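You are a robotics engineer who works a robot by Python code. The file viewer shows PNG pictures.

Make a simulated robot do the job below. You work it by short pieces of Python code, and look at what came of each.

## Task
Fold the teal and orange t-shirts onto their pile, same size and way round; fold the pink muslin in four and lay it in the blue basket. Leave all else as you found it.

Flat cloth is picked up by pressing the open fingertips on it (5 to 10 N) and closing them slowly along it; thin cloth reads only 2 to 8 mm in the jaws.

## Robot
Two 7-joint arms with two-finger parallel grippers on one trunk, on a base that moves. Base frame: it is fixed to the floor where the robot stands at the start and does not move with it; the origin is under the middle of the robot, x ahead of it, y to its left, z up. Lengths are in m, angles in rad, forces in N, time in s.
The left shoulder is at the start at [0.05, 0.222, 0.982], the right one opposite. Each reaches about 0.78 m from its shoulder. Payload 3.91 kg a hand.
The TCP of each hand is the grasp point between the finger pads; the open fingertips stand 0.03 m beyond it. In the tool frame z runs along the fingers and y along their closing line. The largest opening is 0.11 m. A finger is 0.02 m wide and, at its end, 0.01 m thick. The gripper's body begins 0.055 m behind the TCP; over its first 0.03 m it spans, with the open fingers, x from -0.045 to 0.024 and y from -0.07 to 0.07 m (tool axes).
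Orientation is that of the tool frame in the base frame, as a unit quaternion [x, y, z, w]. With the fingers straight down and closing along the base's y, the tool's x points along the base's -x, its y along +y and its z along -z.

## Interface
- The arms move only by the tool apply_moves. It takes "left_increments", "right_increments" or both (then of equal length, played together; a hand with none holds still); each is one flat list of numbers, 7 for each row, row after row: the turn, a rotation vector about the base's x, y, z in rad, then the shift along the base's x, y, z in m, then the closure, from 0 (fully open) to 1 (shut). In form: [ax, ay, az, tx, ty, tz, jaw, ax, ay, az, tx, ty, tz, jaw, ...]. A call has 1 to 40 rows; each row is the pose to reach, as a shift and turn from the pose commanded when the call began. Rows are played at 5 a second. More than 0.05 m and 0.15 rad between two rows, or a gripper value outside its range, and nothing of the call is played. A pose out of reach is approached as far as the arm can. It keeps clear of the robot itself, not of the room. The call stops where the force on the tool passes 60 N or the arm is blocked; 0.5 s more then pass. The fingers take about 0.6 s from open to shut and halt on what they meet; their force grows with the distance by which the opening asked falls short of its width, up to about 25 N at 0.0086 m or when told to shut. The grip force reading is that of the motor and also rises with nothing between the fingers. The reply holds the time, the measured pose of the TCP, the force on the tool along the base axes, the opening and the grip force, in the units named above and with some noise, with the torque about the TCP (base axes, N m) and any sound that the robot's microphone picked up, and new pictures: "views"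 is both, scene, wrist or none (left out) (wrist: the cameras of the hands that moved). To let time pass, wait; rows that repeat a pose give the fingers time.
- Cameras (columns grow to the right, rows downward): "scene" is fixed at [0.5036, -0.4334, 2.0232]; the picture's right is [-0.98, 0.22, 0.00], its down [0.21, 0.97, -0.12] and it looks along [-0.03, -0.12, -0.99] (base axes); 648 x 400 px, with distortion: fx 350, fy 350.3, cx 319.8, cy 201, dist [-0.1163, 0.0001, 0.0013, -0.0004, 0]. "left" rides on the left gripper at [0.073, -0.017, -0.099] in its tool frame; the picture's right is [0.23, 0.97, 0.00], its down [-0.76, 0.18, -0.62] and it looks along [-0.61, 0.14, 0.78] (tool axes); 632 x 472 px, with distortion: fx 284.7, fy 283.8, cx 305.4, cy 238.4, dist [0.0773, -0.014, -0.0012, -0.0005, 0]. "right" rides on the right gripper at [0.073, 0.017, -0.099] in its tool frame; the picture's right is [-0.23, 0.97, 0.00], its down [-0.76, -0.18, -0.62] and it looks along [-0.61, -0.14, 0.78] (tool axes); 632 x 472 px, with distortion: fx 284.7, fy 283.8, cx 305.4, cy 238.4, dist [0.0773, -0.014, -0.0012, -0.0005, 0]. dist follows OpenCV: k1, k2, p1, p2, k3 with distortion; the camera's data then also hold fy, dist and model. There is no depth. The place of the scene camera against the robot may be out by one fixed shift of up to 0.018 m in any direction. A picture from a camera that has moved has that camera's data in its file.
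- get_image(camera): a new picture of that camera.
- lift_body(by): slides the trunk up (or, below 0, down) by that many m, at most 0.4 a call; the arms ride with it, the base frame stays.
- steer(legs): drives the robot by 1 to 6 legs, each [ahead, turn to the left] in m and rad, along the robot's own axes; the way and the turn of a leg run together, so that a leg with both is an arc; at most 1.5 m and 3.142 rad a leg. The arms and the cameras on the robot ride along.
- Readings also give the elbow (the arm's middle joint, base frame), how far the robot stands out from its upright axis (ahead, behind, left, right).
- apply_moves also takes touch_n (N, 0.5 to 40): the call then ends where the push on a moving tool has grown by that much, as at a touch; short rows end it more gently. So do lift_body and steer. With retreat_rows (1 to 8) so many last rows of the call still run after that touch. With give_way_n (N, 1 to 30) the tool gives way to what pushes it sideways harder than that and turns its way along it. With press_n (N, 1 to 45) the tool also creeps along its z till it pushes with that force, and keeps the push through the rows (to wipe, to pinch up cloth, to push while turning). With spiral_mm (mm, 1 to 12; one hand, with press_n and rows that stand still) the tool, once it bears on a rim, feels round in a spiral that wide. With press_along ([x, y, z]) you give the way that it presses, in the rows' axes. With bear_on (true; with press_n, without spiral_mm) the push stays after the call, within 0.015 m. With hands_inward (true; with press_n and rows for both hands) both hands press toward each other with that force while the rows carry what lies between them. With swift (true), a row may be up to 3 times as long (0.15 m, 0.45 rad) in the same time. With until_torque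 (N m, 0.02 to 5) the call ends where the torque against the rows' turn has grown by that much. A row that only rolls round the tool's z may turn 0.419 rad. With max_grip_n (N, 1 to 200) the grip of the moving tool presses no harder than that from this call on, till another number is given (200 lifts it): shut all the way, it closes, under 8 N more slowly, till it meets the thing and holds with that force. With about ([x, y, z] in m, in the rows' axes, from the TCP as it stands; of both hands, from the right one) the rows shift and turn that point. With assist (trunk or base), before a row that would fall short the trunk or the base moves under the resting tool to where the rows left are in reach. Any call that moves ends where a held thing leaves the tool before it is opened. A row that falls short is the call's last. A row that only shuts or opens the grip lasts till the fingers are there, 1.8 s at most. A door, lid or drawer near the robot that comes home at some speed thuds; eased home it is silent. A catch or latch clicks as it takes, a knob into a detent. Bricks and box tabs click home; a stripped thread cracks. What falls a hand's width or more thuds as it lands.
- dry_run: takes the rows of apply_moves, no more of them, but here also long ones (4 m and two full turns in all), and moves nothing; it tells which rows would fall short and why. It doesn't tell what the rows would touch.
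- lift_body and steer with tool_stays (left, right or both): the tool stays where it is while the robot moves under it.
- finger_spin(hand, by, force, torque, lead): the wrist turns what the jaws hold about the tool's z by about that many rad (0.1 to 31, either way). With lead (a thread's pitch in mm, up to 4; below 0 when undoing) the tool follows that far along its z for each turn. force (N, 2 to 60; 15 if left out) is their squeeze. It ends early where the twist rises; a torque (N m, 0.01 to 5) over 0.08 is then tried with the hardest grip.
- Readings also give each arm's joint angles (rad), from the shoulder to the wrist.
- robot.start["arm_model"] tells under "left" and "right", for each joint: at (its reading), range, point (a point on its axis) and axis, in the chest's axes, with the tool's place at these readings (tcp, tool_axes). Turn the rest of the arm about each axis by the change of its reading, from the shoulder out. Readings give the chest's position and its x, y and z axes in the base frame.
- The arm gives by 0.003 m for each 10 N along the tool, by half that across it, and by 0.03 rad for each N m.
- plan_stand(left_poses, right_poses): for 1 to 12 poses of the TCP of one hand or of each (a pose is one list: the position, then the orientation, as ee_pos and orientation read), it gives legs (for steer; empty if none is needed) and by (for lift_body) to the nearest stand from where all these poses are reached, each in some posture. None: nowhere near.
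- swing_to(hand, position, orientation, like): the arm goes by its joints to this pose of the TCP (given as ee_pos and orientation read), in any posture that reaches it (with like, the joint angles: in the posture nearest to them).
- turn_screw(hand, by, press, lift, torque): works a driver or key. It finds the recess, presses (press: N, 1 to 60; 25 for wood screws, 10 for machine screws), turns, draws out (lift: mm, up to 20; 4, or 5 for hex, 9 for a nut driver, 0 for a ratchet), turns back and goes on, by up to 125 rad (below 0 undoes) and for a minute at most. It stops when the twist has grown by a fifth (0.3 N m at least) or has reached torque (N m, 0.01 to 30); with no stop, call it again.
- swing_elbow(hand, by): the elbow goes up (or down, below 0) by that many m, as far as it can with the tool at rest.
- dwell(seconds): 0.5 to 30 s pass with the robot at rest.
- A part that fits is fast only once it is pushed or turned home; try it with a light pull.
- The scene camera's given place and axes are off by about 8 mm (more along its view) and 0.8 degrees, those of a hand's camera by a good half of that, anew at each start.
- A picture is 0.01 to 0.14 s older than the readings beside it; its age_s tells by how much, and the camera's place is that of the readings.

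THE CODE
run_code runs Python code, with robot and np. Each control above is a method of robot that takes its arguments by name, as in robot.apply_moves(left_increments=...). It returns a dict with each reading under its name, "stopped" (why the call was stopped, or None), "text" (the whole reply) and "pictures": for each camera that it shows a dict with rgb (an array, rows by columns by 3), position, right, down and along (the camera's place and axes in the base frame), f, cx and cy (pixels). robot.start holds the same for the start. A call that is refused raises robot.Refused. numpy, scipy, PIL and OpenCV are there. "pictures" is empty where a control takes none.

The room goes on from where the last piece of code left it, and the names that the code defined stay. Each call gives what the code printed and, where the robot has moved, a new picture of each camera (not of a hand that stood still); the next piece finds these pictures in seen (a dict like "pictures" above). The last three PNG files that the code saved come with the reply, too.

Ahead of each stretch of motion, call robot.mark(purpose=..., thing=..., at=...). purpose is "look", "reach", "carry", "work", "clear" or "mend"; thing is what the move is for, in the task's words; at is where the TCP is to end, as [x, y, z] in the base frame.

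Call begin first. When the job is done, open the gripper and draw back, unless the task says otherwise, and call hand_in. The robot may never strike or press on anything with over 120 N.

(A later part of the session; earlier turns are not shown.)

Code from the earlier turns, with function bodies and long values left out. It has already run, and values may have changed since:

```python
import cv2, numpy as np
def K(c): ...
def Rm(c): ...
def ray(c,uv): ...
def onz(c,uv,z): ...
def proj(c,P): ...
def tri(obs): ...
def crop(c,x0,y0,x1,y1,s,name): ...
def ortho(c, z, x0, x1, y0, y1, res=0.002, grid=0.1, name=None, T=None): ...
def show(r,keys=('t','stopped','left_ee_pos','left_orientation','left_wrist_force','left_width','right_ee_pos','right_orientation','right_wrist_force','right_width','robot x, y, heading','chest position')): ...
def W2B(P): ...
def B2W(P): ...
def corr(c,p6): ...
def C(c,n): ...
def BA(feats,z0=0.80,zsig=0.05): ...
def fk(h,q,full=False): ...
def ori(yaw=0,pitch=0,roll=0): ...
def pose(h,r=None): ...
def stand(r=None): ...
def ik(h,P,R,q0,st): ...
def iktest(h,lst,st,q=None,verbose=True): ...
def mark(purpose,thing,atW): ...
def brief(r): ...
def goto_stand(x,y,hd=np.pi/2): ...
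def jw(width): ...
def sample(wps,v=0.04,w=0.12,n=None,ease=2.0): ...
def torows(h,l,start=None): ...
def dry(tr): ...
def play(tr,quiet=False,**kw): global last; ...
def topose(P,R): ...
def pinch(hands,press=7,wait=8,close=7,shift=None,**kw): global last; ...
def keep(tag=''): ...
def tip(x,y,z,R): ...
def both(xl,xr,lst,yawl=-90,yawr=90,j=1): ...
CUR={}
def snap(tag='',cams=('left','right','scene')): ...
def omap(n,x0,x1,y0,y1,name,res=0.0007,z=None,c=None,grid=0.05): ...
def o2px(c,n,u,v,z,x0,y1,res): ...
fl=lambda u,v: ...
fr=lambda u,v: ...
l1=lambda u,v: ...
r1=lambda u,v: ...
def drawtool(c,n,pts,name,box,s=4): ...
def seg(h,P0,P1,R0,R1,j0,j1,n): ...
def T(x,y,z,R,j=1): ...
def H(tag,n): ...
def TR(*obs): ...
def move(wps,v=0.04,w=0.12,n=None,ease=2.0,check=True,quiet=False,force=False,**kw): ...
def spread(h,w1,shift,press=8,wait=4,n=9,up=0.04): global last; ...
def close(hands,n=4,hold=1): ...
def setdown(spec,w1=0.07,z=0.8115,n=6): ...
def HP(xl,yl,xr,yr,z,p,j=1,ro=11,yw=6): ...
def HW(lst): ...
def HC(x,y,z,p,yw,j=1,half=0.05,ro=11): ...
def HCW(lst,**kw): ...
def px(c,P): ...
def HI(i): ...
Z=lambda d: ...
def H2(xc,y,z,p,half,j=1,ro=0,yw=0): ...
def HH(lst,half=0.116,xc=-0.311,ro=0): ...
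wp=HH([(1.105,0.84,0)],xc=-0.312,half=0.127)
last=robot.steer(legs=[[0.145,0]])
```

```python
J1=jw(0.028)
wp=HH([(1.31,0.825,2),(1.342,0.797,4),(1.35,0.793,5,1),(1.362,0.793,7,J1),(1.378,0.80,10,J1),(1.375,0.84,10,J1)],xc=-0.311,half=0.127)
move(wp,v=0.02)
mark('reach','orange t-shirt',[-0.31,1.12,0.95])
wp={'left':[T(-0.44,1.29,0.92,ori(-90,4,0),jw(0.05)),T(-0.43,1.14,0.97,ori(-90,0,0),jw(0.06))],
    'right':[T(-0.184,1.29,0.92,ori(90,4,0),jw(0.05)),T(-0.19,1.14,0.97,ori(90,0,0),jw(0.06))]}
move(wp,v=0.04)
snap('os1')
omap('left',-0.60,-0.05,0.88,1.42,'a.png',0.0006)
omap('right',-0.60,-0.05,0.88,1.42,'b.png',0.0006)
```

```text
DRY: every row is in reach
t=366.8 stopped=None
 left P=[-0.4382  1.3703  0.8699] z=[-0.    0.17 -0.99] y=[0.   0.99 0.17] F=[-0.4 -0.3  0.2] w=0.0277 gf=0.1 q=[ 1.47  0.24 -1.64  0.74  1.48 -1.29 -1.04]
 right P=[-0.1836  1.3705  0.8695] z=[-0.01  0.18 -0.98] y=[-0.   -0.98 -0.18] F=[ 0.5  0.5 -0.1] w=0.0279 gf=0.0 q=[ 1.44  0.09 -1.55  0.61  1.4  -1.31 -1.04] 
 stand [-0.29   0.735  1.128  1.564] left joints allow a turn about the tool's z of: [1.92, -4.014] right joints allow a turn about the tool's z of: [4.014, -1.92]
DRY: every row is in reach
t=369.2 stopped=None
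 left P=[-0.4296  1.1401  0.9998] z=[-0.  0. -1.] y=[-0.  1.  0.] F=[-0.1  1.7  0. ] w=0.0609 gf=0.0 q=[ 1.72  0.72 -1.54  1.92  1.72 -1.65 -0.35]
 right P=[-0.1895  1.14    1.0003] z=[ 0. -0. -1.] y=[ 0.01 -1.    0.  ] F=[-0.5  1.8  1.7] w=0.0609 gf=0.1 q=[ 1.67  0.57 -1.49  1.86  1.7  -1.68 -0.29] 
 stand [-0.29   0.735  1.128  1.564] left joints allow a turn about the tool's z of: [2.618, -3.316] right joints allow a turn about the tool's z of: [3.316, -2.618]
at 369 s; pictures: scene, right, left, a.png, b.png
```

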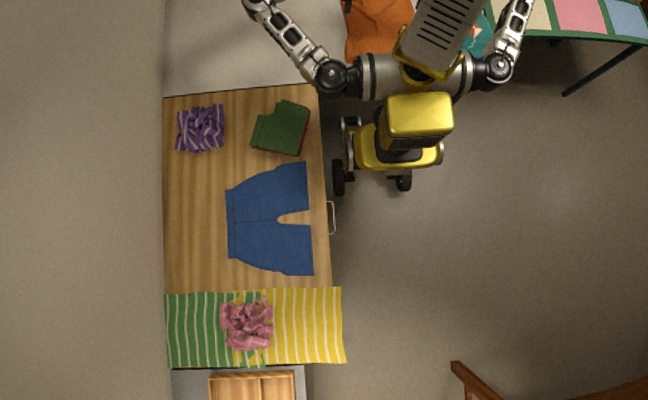

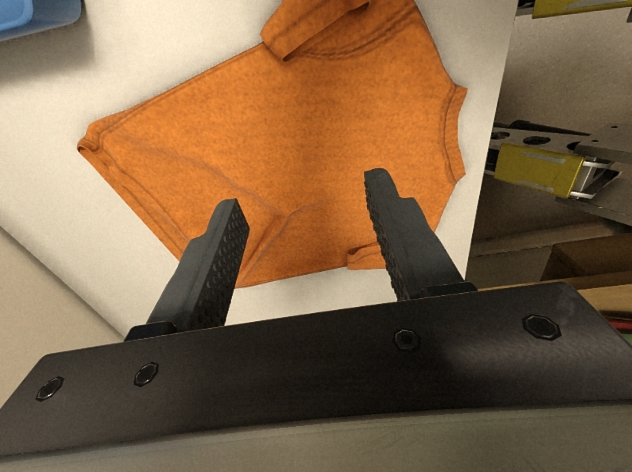

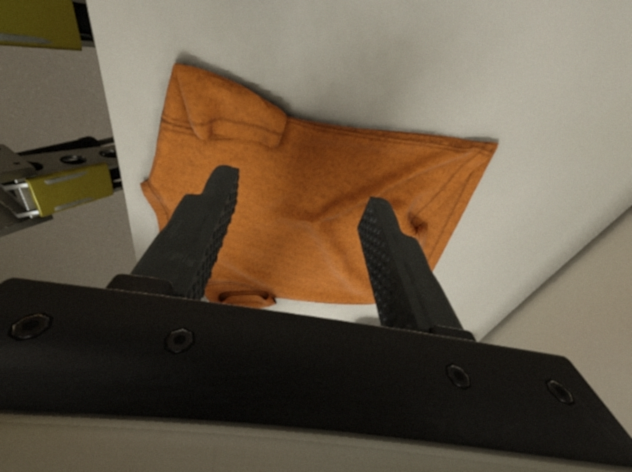

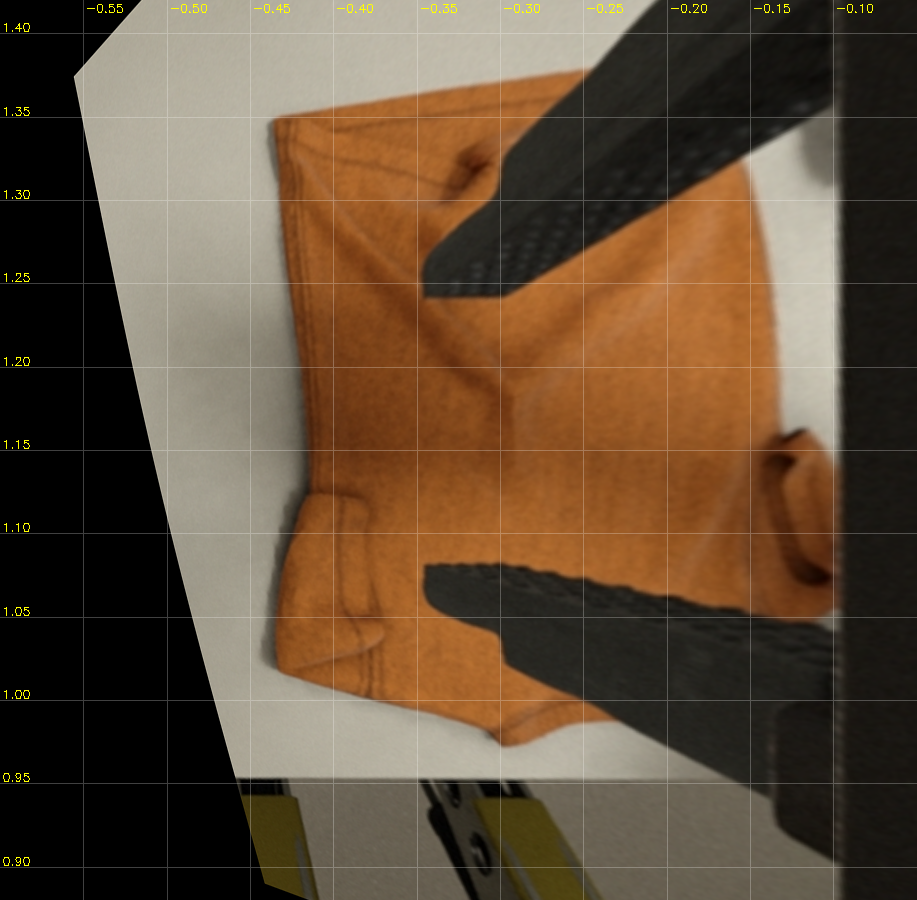

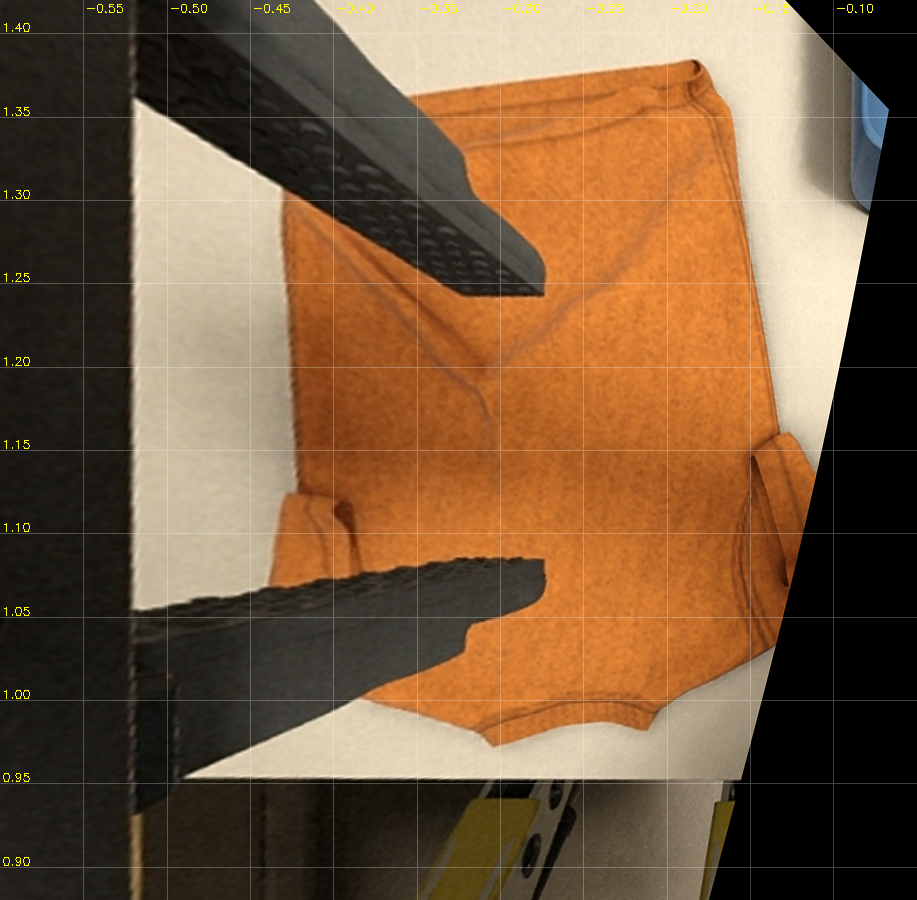

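```python
O=np.array([-0.256,0.978]); AX=np.array([-0.113,0.994]); NX=np.array([0.994,0.113])
def SP(s,d): return O+s*AX+d*NX
def TS(s,d,z,R,j=1):
    p=SP(s,d); return T(p[0],p[1],z,R,j)
mark('reach','orange t-shirt',list(SP(0.085,-0.161))+[0.815])
Jn=jw(0.05); Jf=jw(0.042)
wp={'left':[TS(0.28,-0.14,0.92,ori(-40,0,0),jw(0.05)),TS(0.335,-0.133,0.825,ori(6,0,0),Jf)],
    'right':[TS(0.11,-0.05,0.93,ori(45,0,0),jw(0.055)),TS(0.085,-0.161,0.835,ori(3,0,-3),Jn)]}
# test the fold as well
wp2={'left':wp['left']+[TS(0.335,-0.133,0.782,ori(6,0,0),Jf),TS(0.338,-0.058,0.80,ori(6,0,8))],
     'right':wp['right']+[TS(0.085,-0.161,0.784,ori(3,0,-3),Jn),TS(0.083,-0.038,0.81,ori(8,0,25))]}
dry(sample(wp2,w=0.135))
move(wp,v=0.04,w=0.135)
snap('ol0')
omap('left',-0.55,-0.25,1.2,1.42,'a.png',0.0004)
omap('right',-0.55,-0.25,0.97,1.2,'b.png',0.0004)
```

```text
DRY: every row is in reach
DRY: every row is in reach
t=373.2 stopped=None
 left P=[-0.4263  1.2955  0.8551] z=[-0. -0. -1.] y=[-0.99 -0.1   0.  ] F=[0.3 0.2 0.8] w=0.0428 gf=0.0 q=[ 1.46  0.37 -1.67  1.08  1.54 -1.4   0.83]
 right P=[-0.4279  1.0442  0.8649] z=[ 0.05 -0.   -1.  ] y=[-1.   -0.05 -0.05] F=[-0.5  0.5  0.9] w=0.0519 gf=0.1 q=[ 1.47 -0.24 -1.73  1.48  1.5  -1.48  1.66] 
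 stand [-0.29   0.735  1.13   1.564] left joints allow a turn about the tool's z of: [3.84, -2.094] right joints allow a turn about the tool's z of: [1.571, -4.538]
at 373 s; pictures: scene, right, left, a.png, b.png
```

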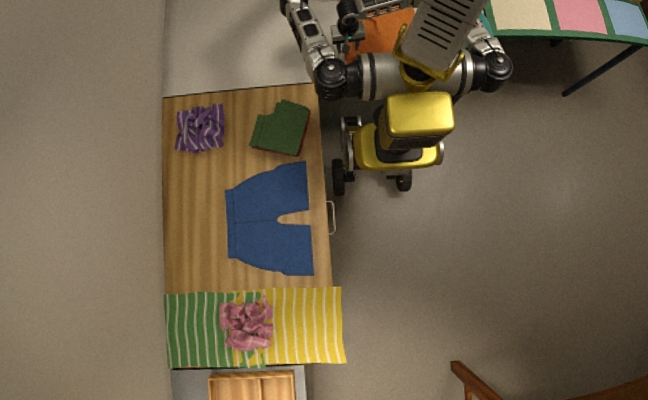

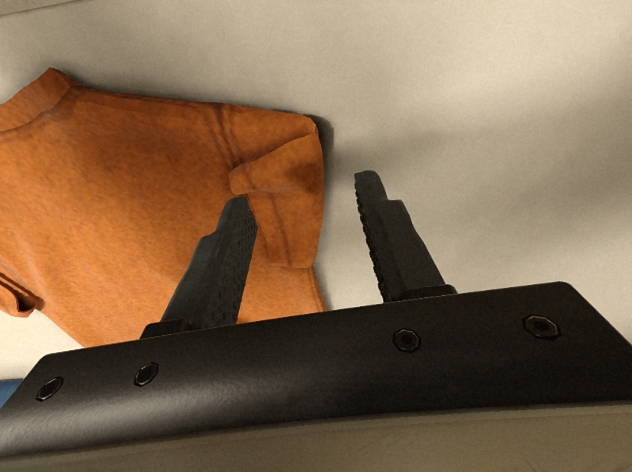

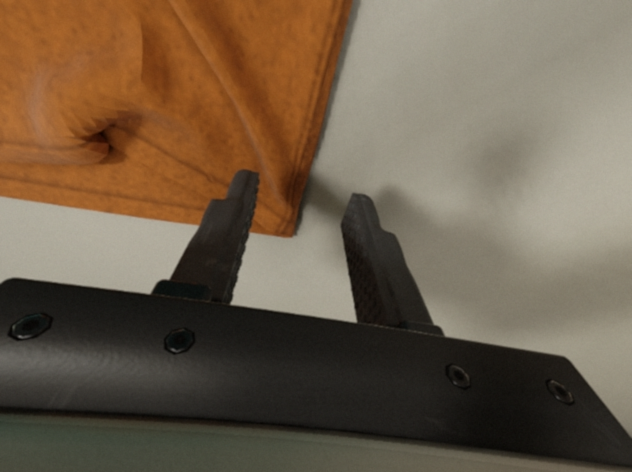

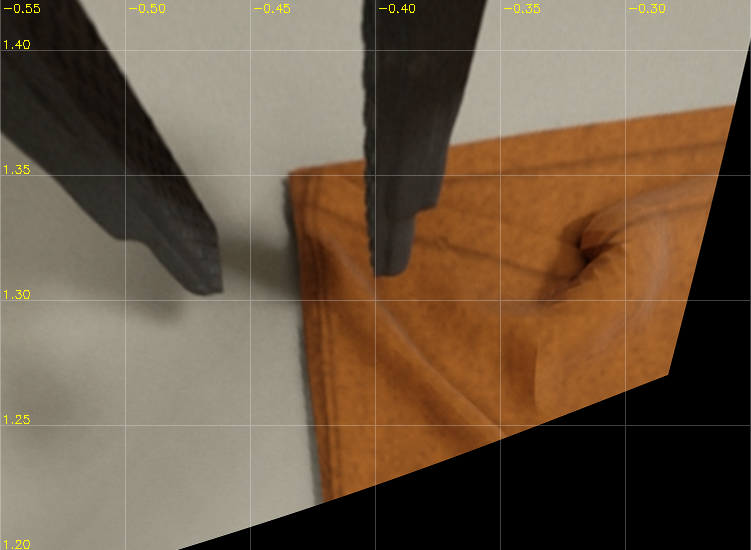

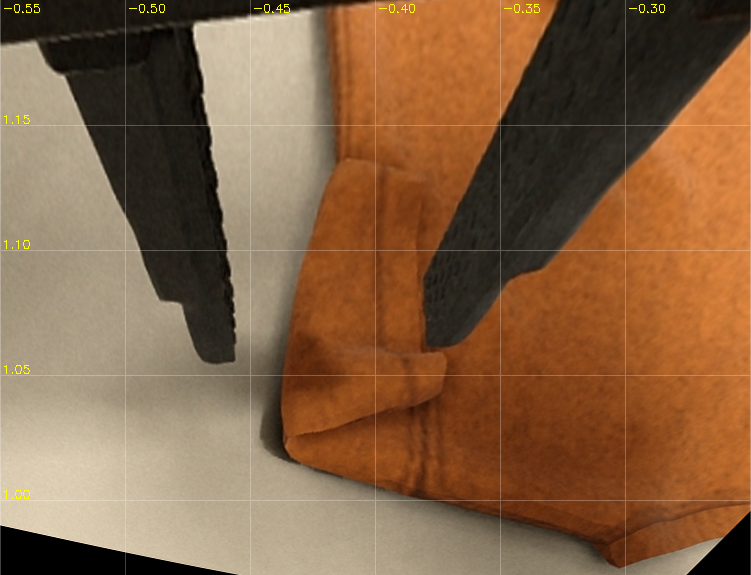

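```python
wp={'left':[T(-0.426,1.304,0.80,ori(6,0,0),Jf),T(-0.426,1.305,0.7812,ori(6,0,0),Jf)],
    'right':[T(-0.429,1.054,0.805,ori(0,0,-3),Jn),T(-0.429,1.055,0.7835,ori(0,0,-3),Jn)]}
move(wp,v=0.02)
pinch(['left','right'],press=7,wait=3,close=7,shift={'left':[0.017,0.002,0],'right':[0.019,0,0]})
```

```text
DRY: every row is in reach
t=374.6 stopped=None
 left P=[-0.4261  1.3044  0.8122] z=[ 0.    0.01 -1.  ] y=[-0.99 -0.1  -0.01] F=[-0.4  0.7  5.6] w=0.0428 gf=0.0 q=[ 1.38  0.32 -1.67  0.95  1.52 -1.32  0.76]
 right P=[-0.4308  1.0546  0.814 ] z=[ 0.06  0.   -1.  ] y=[-1.   -0.   -0.06] F=[-0.8  0.2  2.2] w=0.0519 gf=0.1 q=[ 1.39 -0.26 -1.83  1.37  1.44 -1.39  1.66] 
 stand [-0.29   0.734  1.129  1.564] left joints allow a turn about the tool's z of: [3.665, -2.094] right joints allow a turn about the tool's z of: [1.396, -4.538]
t=377.1 stopped=None
 left P=[-0.4096  1.3067  0.8121] z=[ 0.    0.01 -1.  ] y=[-0.99 -0.1  -0.01] F=[-2.8  0.3  7.2] w=0.0032 gf=25.2 q=[ 1.37  0.26 -1.67  0.9   1.51 -1.33  0.77]
 right P=[-0.4132  1.0545  0.8137] z=[ 0.05  0.   -1.  ] y=[-1.   -0.   -0.05] F=[-1.3  0.   6.3] w=0.0038 gf=23.6 q=[ 1.4  -0.2  -1.83  1.45  1.43 -1.38  1.68] 
 stand [-0.29   0.734  1.129  1.564] left joints allow a turn about the tool's z of: [3.665, -2.269] right joints allow a turn about the tool's z of: [1.745, -4.538]
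at 377 s; pictures: scene, right, left
```

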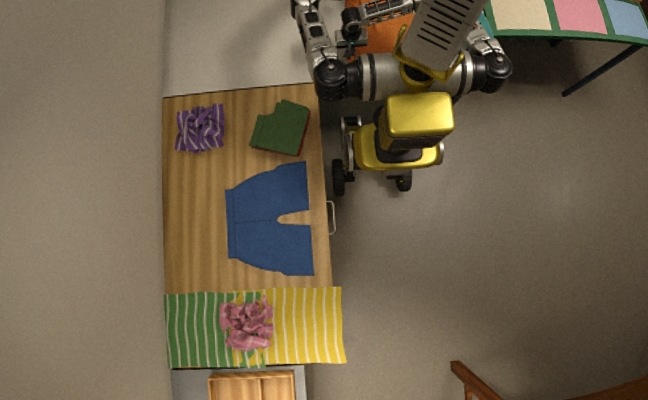

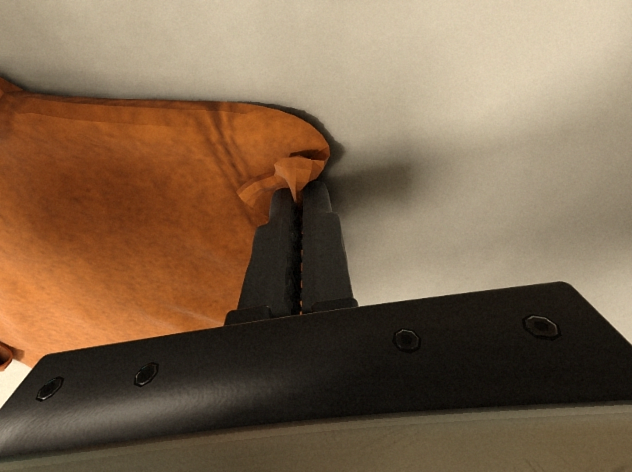

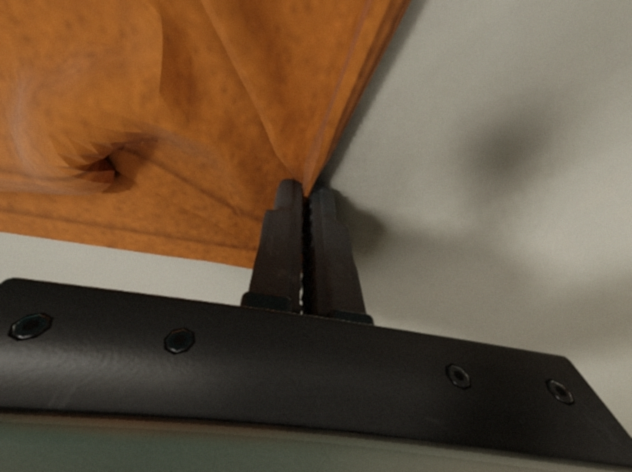

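```python
mark('work','orange t-shirt',list(SP(0.093,-0.025))+[0.835])
wp={'left':[TS(0.344,-0.110,0.805,ori(6,0,0)),TS(0.345,-0.088,0.823,ori(6,0,3)),TS(0.346,-0.067,0.816,ori(6,0,6)),TS(0.347,-0.055,0.801,ori(6,0,9))],
    'right':[TS(0.093,-0.135,0.818,ori(2,0,0)),TS(0.092,-0.092,0.848,ori(6,0,8)),TS(0.091,-0.05,0.834,ori(10,0,18)),TS(0.091,-0.029,0.806,ori(12,0,25))]}
move(wp,v=0.02)
snap('ol1')
omap('left',-0.50,-0.20,1.15,1.42,'a.png',0.0004)
omap('right',-0.50,-0.20,0.95,1.2,'b.png',0.0004)
omap('scene',-0.55,-0.10,0.95,1.33,'c.png',0.0006)
```

```text
DRY: every row is in reach
t=379.8 stopped=None
 left P=[-0.3446  1.3166  0.8274] z=[-0.16 -0.   -0.99] y=[-0.98 -0.11  0.16] F=[ 0.5 -0.5  2.3] w=0.0032 gf=25.1 q=[ 1.39 -0.09 -1.7   0.5   1.45 -1.46  0.75]
 right P=[-0.2808  1.0657  0.8303] z=[-0.42 -0.   -0.91] y=[-0.89 -0.21  0.41] F=[2.1 1.9 1.3] w=0.0038 gf=23.8 q=[ 1.32  0.57 -1.76  2.05  1.26 -0.96  1.31] 
 stand [-0.29   0.735  1.128  1.564] left joints allow a turn about the tool's z of: [3.665, -2.269] right joints allow a turn about the tool's z of: [1.745, -4.712]
at 380 s; pictures: scene, right, left, a.png, b.png, c.png
```

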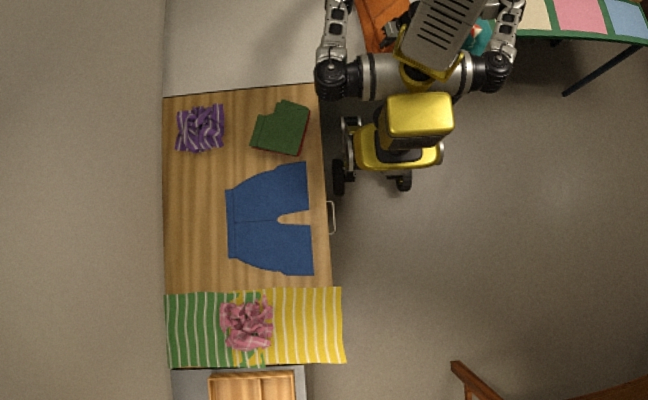

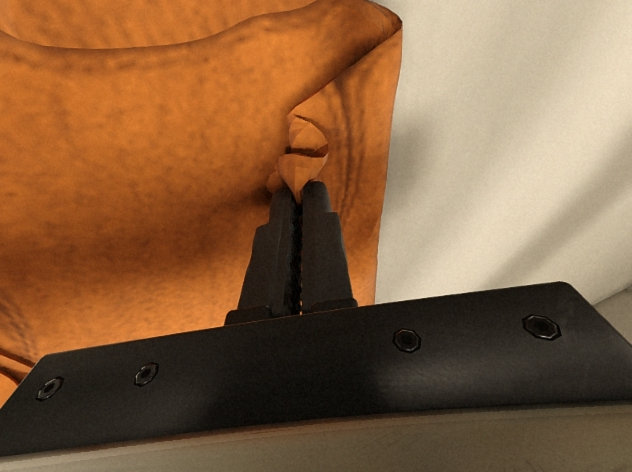

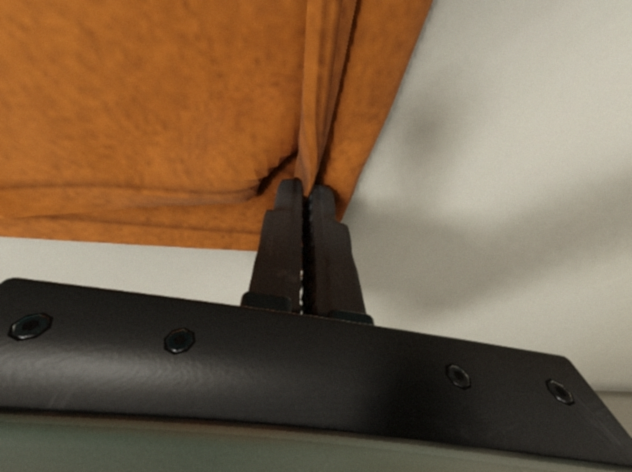

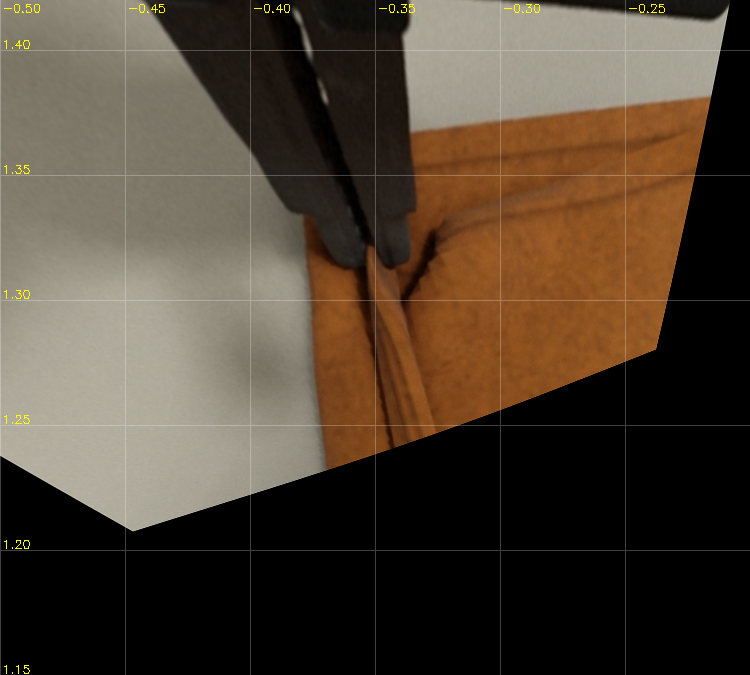

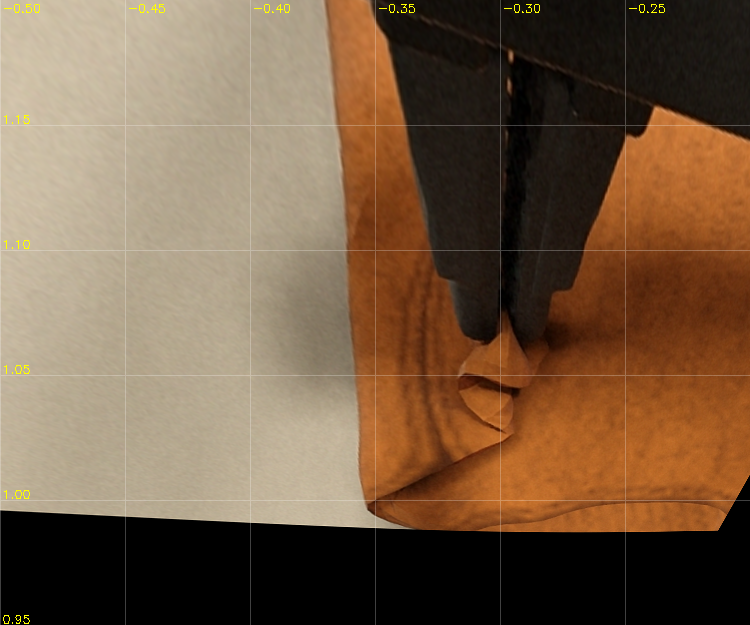

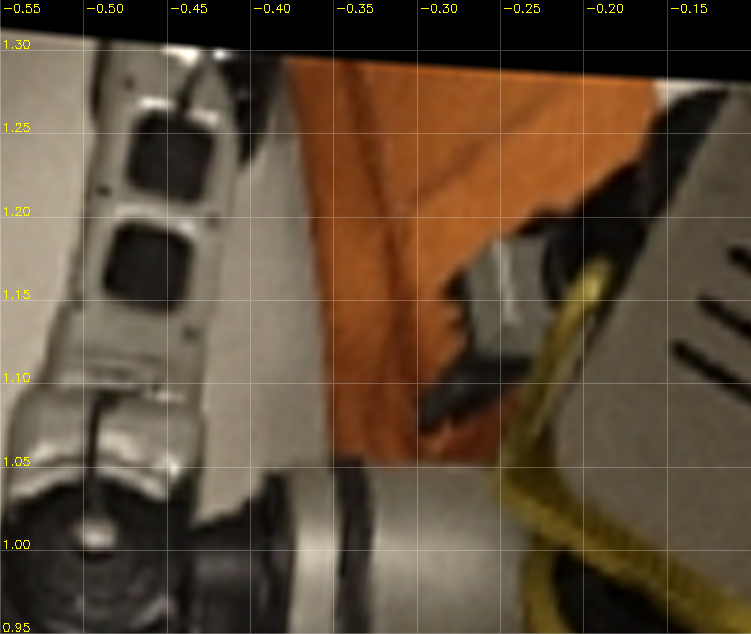

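```python
mark('clear','orange t-shirt',list(SP(0.09,0.0))+[0.90])
RL=ori(6,0,9); RR=ori(12,0,25)
def tp(s,d,z,R): p=SP(s,d); return tip(p[0],p[1],z,R)
tr={'left':seg('left',pose('left')[0],tp(0.347,-0.047,0.797,RL),RL,RL,1,1,2)+seg('left',tp(0.347,-0.047,0.797,RL),tp(0.347,-0.022,0.803,RL),RL,RL,1,jw(0.024),4),
    'right':seg('right',pose('right')[0],tp(0.091,-0.019,0.801,RR),RR,RR,1,1,2)+seg('right',tp(0.091,-0.019,0.801,RR),tp(0.091,0.005,0.809,RR),RR,RR,1,jw(0.028),4)}
dry(tr); play(tr,quiet=True)
mark('reach','orange t-shirt',list(SP(0.09,0.16))+[0.90])
wp={'left':[TS(0.34,-0.02,0.845,ori(6,0,6),jw(0.03)),TS(0.25,-0.06,0.92,ori(-5,0,-5),jw(0.05)),TS(0.14,-0.04,0.93,ori(-15,0,-12),jw(0.06))],
    'right':[TS(0.091,0.018,0.85,ori(10,0,20),jw(0.03)),TS(0.095,0.11,0.91,ori(8,0,6),jw(0.06)),TS(0.11,0.15,0.92,ori(6,0,0),jw(0.07))]}
move(wp,v=0.04,w=0.135)
snap('ol2')
omap('left',-0.45,-0.03,1.0,1.42,'a.png',0.0005)
omap('right',-0.45,-0.03,1.0,1.42,'b.png',0.0005)
```

```text
DRY: left hand would fall short: row 6 (row 6: joint 4 at its end (1 is at the shoulder); short by 0.007 m and 0.0 rad; the last pose is in reach with the trunk moved by -0.05 m; with assist the robot looks for a place from which the rows are in reach)
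DRY: every row is in reach
t=383.8 stopped=None
 left P=[-0.318   1.1121  0.9594] z=[ 0.21 -0.   -0.98] y=[-0.94  0.26 -0.2 ] F=[ 0.1  1.7 -0.3] w=0.0603 gf=0.0 q=[ 1.56  0.52 -1.5   1.95  1.62 -1.43  1.17]
 right P=[-0.119   1.105   0.9498] z=[-0.01 -0.   -1.  ] y=[-0.99 -0.11  0.01] F=[0.3 0.5 2. ] w=0.0699 gf=0.0 q=[ 1.7   0.85 -1.69  2.1   1.65 -1.51  1.12] 
 stand [-0.29   0.735  1.128  1.564] left joints allow a turn about the tool's z of: [4.189, -1.745] right joints allow a turn about the tool's z of: [1.92, -4.014]
at 384 s; pictures: scene, right, left, a.png, b.png
```

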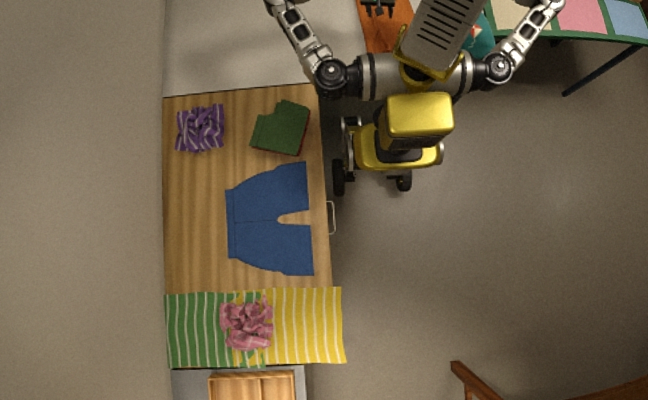

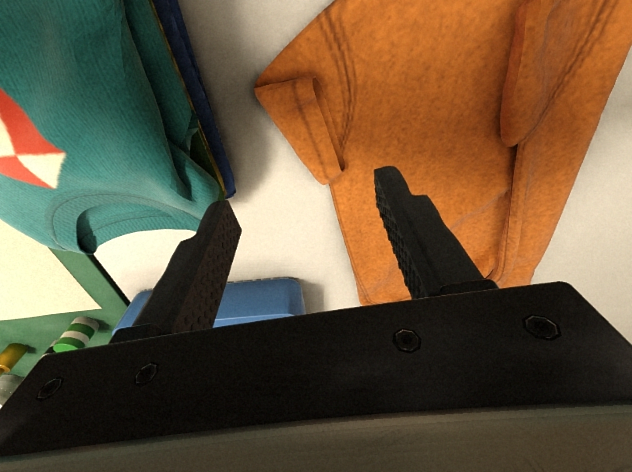

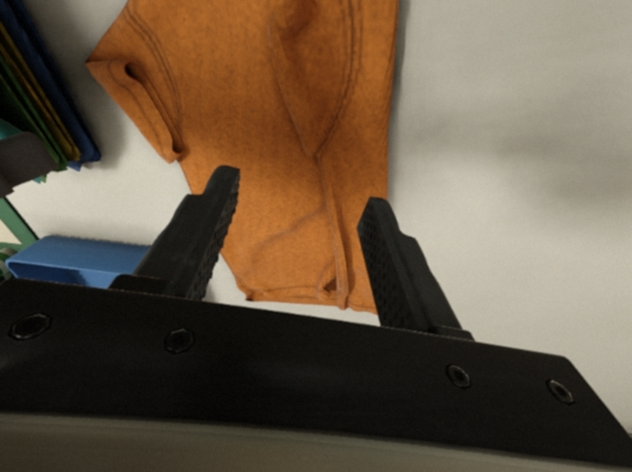

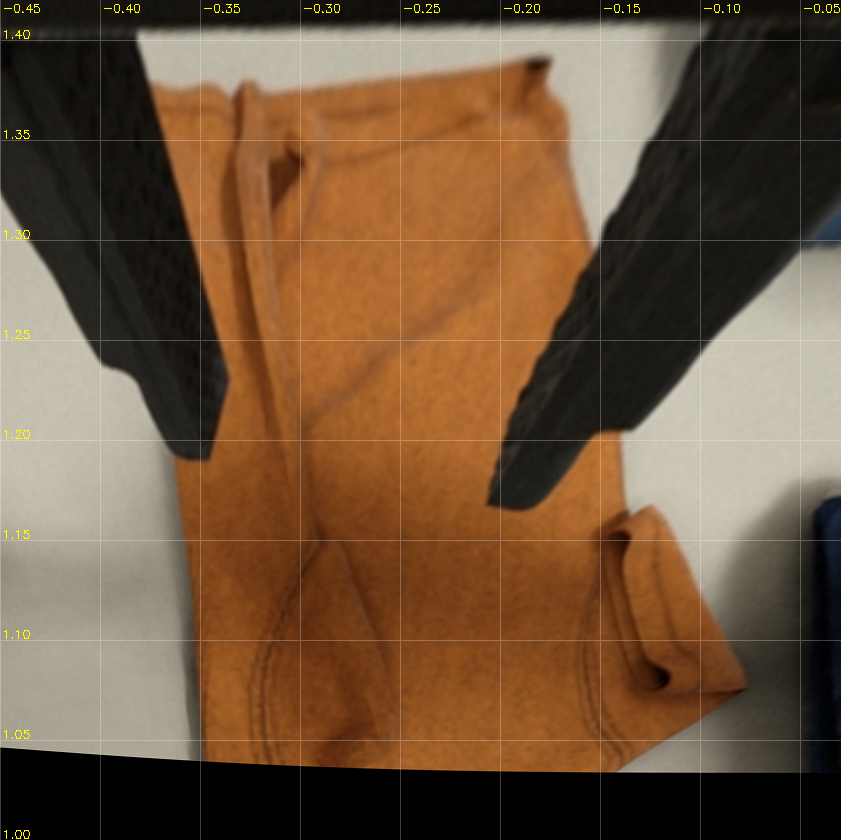

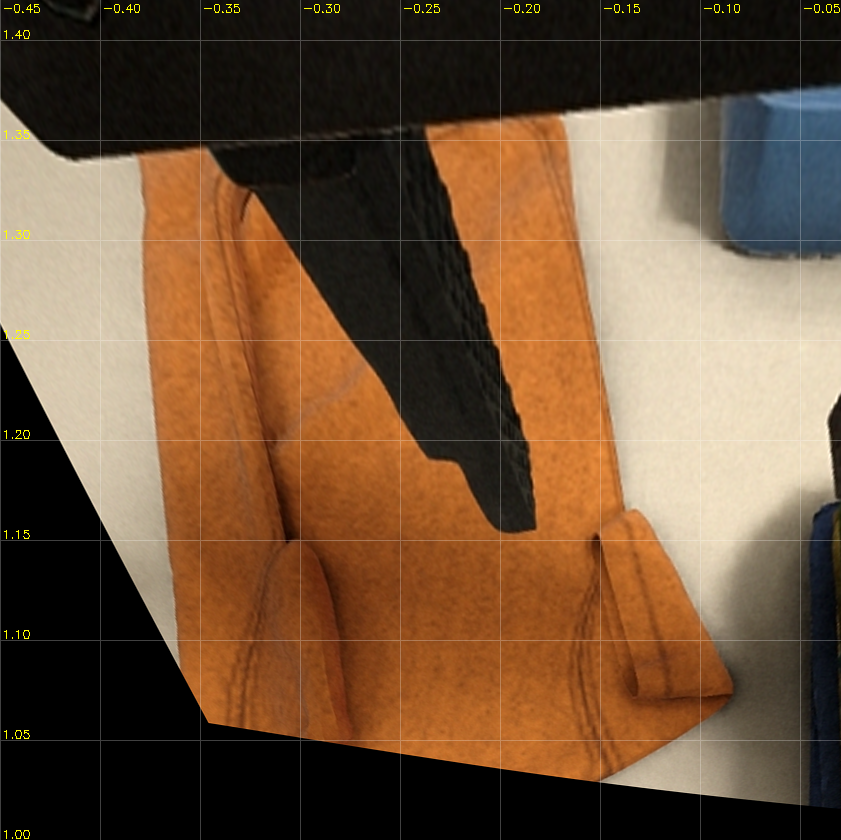

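```python
Jn=jw(0.046); Jf=jw(0.042)
Rn=ori(24,0,-6)
wp={'left':[T(-0.25,1.10,0.915,ori(-3,0,-10),jw(0.055)),T(-0.14,1.10,0.875,ori(18,0,-8),jw(0.05)),T(-0.110,1.104,0.825,Rn,Jn)],
    'right':[T(-0.125,1.24,0.92,ori(8,0,0),jw(0.055)),T(-0.155,1.31,0.87,ori(8,0,0),jw(0.046)),T(-0.169,1.32,0.82,ori(8,0,0),Jf)]}
wp2={'left':wp['left']+[T(-0.109,1.1045,0.784,Rn,Jn),TS(0.10,0.0,0.81,ori(-10,0,-25))],
     'right':wp['right']+[T(-0.169,1.32,0.782,ori(8,0,0),Jf),TS(0.333,0.026,0.80,ori(5,6,-5))]}
dry(sample(wp2,w=0.135))
move(wp,v=0.035,w=0.135)
snap('or_0')
omap('right',-0.30,-0.05,1.22,1.42,'a.png',0.0004)
omap('left',-0.25,0.0,1.0,1.2,'b.png',0.0004)
```

```text
DRY: every row is in reach
DRY: every row is in reach
t=386.7 stopped=None
 left P=[-0.1131  1.104   0.8547] z=[ 0.1  -0.   -0.99] y=[-0.91 -0.41 -0.09] F=[ 0.3 -0.1  1.7] w=0.0454 gf=0.1 q=[ 1.4  -0.25 -1.68  1.23  1.45 -1.35  1.92]
 right P=[-0.1691  1.3199  0.8497] z=[ 0. -0. -1.] y=[-0.99 -0.14 -0.  ] F=[0.5 0.9 2.2] w=0.0428 gf=0.1 q=[ 1.46  0.2  -1.7   0.81  1.6  -1.39  0.47] 
 stand [-0.29   0.735  1.128  1.564] left joints allow a turn about the tool's z of: [4.887, -1.047] right joints allow a turn about the tool's z of: [2.443, -3.316]
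at 387 s; pictures: scene, right, left, a.png, b.png
```

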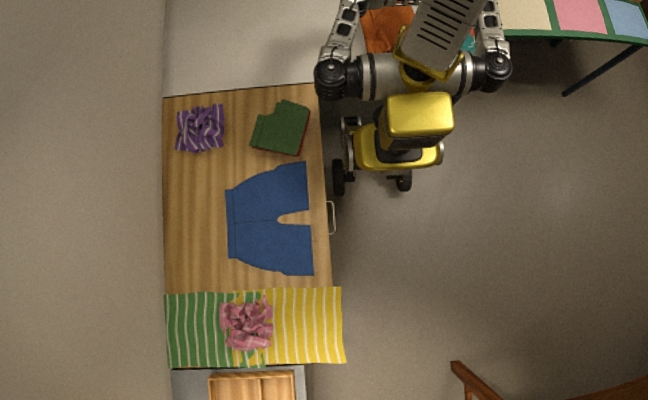

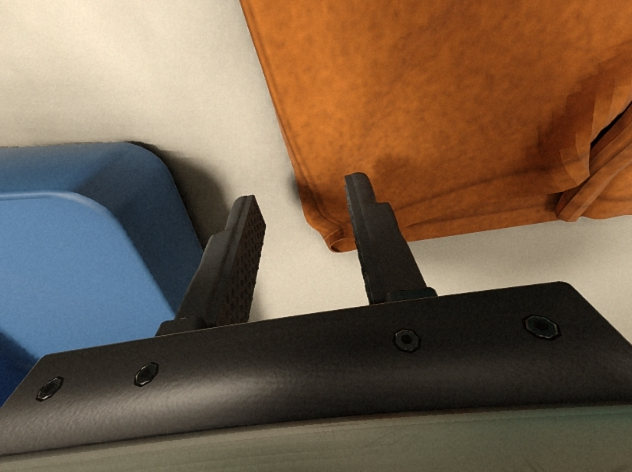

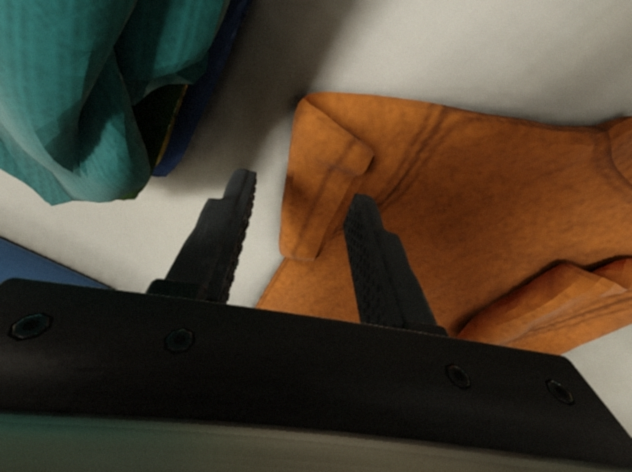

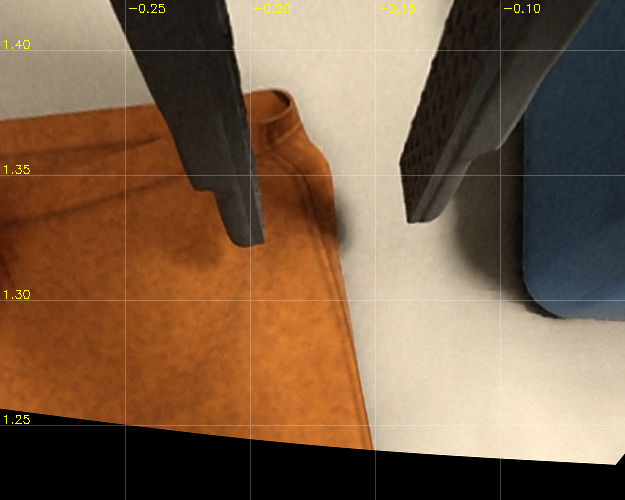

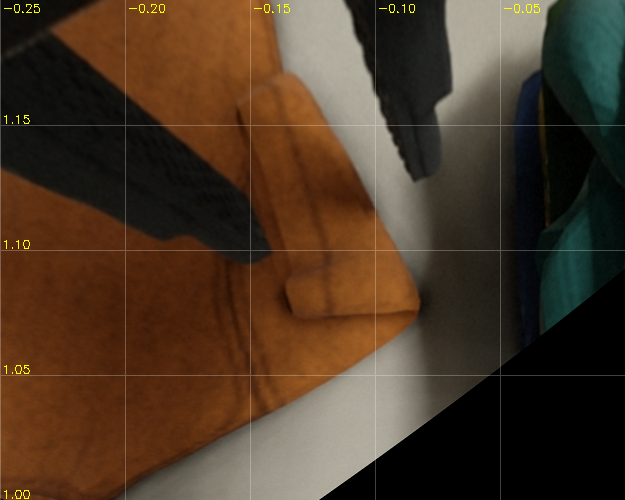

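```python
wp={'left':[T(-0.108,1.104,0.805,Rn,Jn),T(-0.107,1.104,0.7855,Rn,Jn)],
    'right':[T(-0.169,1.32,0.80,ori(8,0,0),Jf),T(-0.169,1.32,0.7812,ori(8,0,0),Jf)]}
move(wp,v=0.02)
pinch(['left','right'],press=7,wait=3,close=7,shift={'left':[-0.017*0.91,-0.017*0.41,0],'right':[-0.017,-0.002,0]})
```

```text
DRY: every row is in reach
t=387.8 stopped=None
 left P=[-0.1097  1.1044  0.8166] z=[ 0.1  -0.   -0.99] y=[-0.91 -0.41 -0.09] F=[-0.3  0.4  4.1] w=0.0454 gf=0.5 q=[ 1.33 -0.28 -1.72  1.15  1.4  -1.3   1.89]
 right P=[-0.1691  1.3201  0.8129] z=[ 0.  0. -1.] y=[-0.99 -0.14 -0.  ] F=[0.2 0.7 4.1] w=0.0428 gf=0.0 q=[ 1.39  0.16 -1.7   0.73  1.57 -1.33  0.43] 
 stand [-0.29   0.734  1.128  1.564] left joints allow a turn about the tool's z of: [4.887, -1.047] right joints allow a turn about the tool's z of: [2.443, -3.316]
t=390.3 stopped=None
 left P=[-0.1233  1.0977  0.8146] z=[ 0.11  0.01 -0.99] y=[-0.91 -0.41 -0.11] F=[4.3 2.1 7.1] w=0.0071 gf=2.9 q=[ 1.33 -0.22 -1.73  1.26  1.37 -1.29  1.94]
 right P=[-0.1853  1.3181  0.8124] z=[ 0.  0. -1.] y=[-0.99 -0.14 -0.  ] F=[ 2.8 -0.9  7.1] w=0.0025 gf=22.7 q=[ 1.38  0.13 -1.7   0.71  1.56 -1.33  0.46] 
 stand [-0.29   0.734  1.128  1.564] left joints allow a turn about the tool's z of: [4.887, -1.047] right joints allow a turn about the tool's z of: [2.443, -3.316]
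at 390 s; pictures: scene, right, left
```

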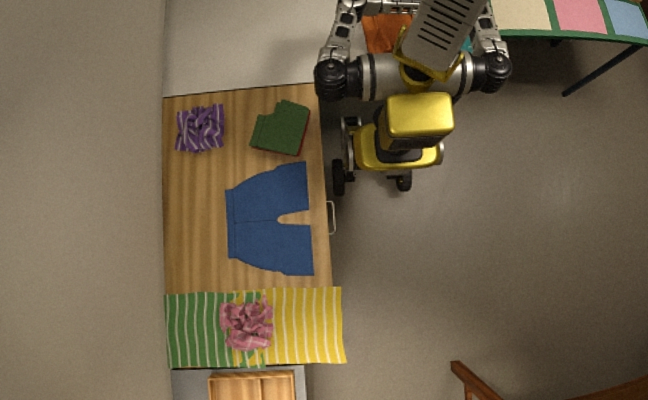

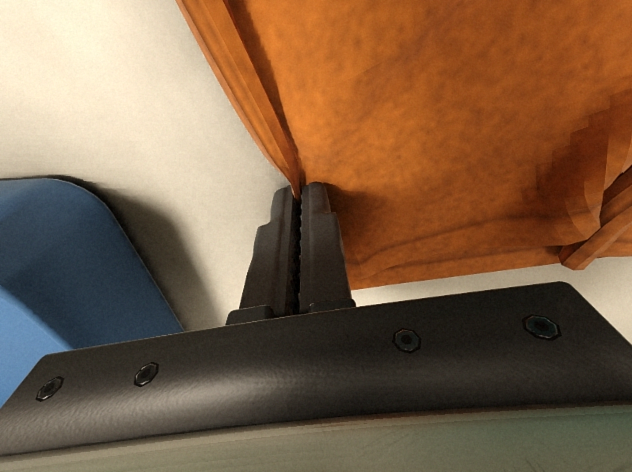

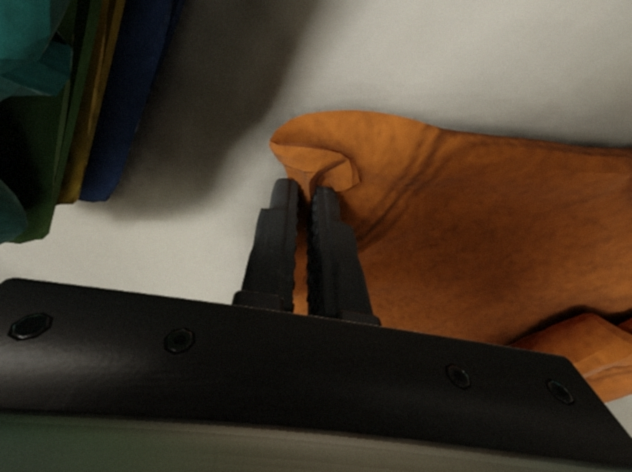

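```python
mark('work','orange t-shirt',list(SP(0.10,0.02))+[0.835])
wp={'right':[TS(0.330,0.105,0.803,ori(8,0,0)),TS(0.331,0.086,0.818,ori(7,2,-2)),TS(0.332,0.068,0.813,ori(6,4,-4)),TS(0.333,0.057,0.800,ori(5,6,-6))],
    'left':[TS(0.104,0.138,0.818,ori(20,0,-7)),TS(0.103,0.092,0.850,ori(8,0,-12)),TS(0.102,0.047,0.836,ori(-3,0,-19)),TS(0.101,0.023,0.807,ori(-9,0,-25))]}
move(wp,v=0.02)
snap('or_1')
omap('right',-0.40,-0.10,1.15,1.42,'a.png',0.0004)
omap('left',-0.40,-0.10,0.95,1.2,'b.png',0.0004)
```

```text
DRY: every row is in reach
t=392.9 stopped=None
 left P=[-0.2589  1.0811  0.8302] z=[ 0.41 -0.   -0.91] y=[-0.9   0.16 -0.4 ] F=[ 0.6 -0.4  1.9] w=0.0038 gf=24.8 q=[ 1.29  0.45 -1.7   1.94  1.26 -1.01  1.38]
 right P=[-0.2412  1.3123  0.8269] z=[ 0.1   0.1  -0.99] y=[-0.99 -0.08 -0.11] F=[1.2 0.1 1.8] w=0.0025 gf=22.8 q=[ 1.42  0.01 -1.74  0.78  1.44 -1.35  0.71] 
 stand [-0.29   0.735  1.127  1.564] left joints allow a turn about the tool's z of: [4.538, -2.269] right joints allow a turn about the tool's z of: [2.269, -3.665]
at 393 s; pictures: scene, right, left, a.png, b.png
```

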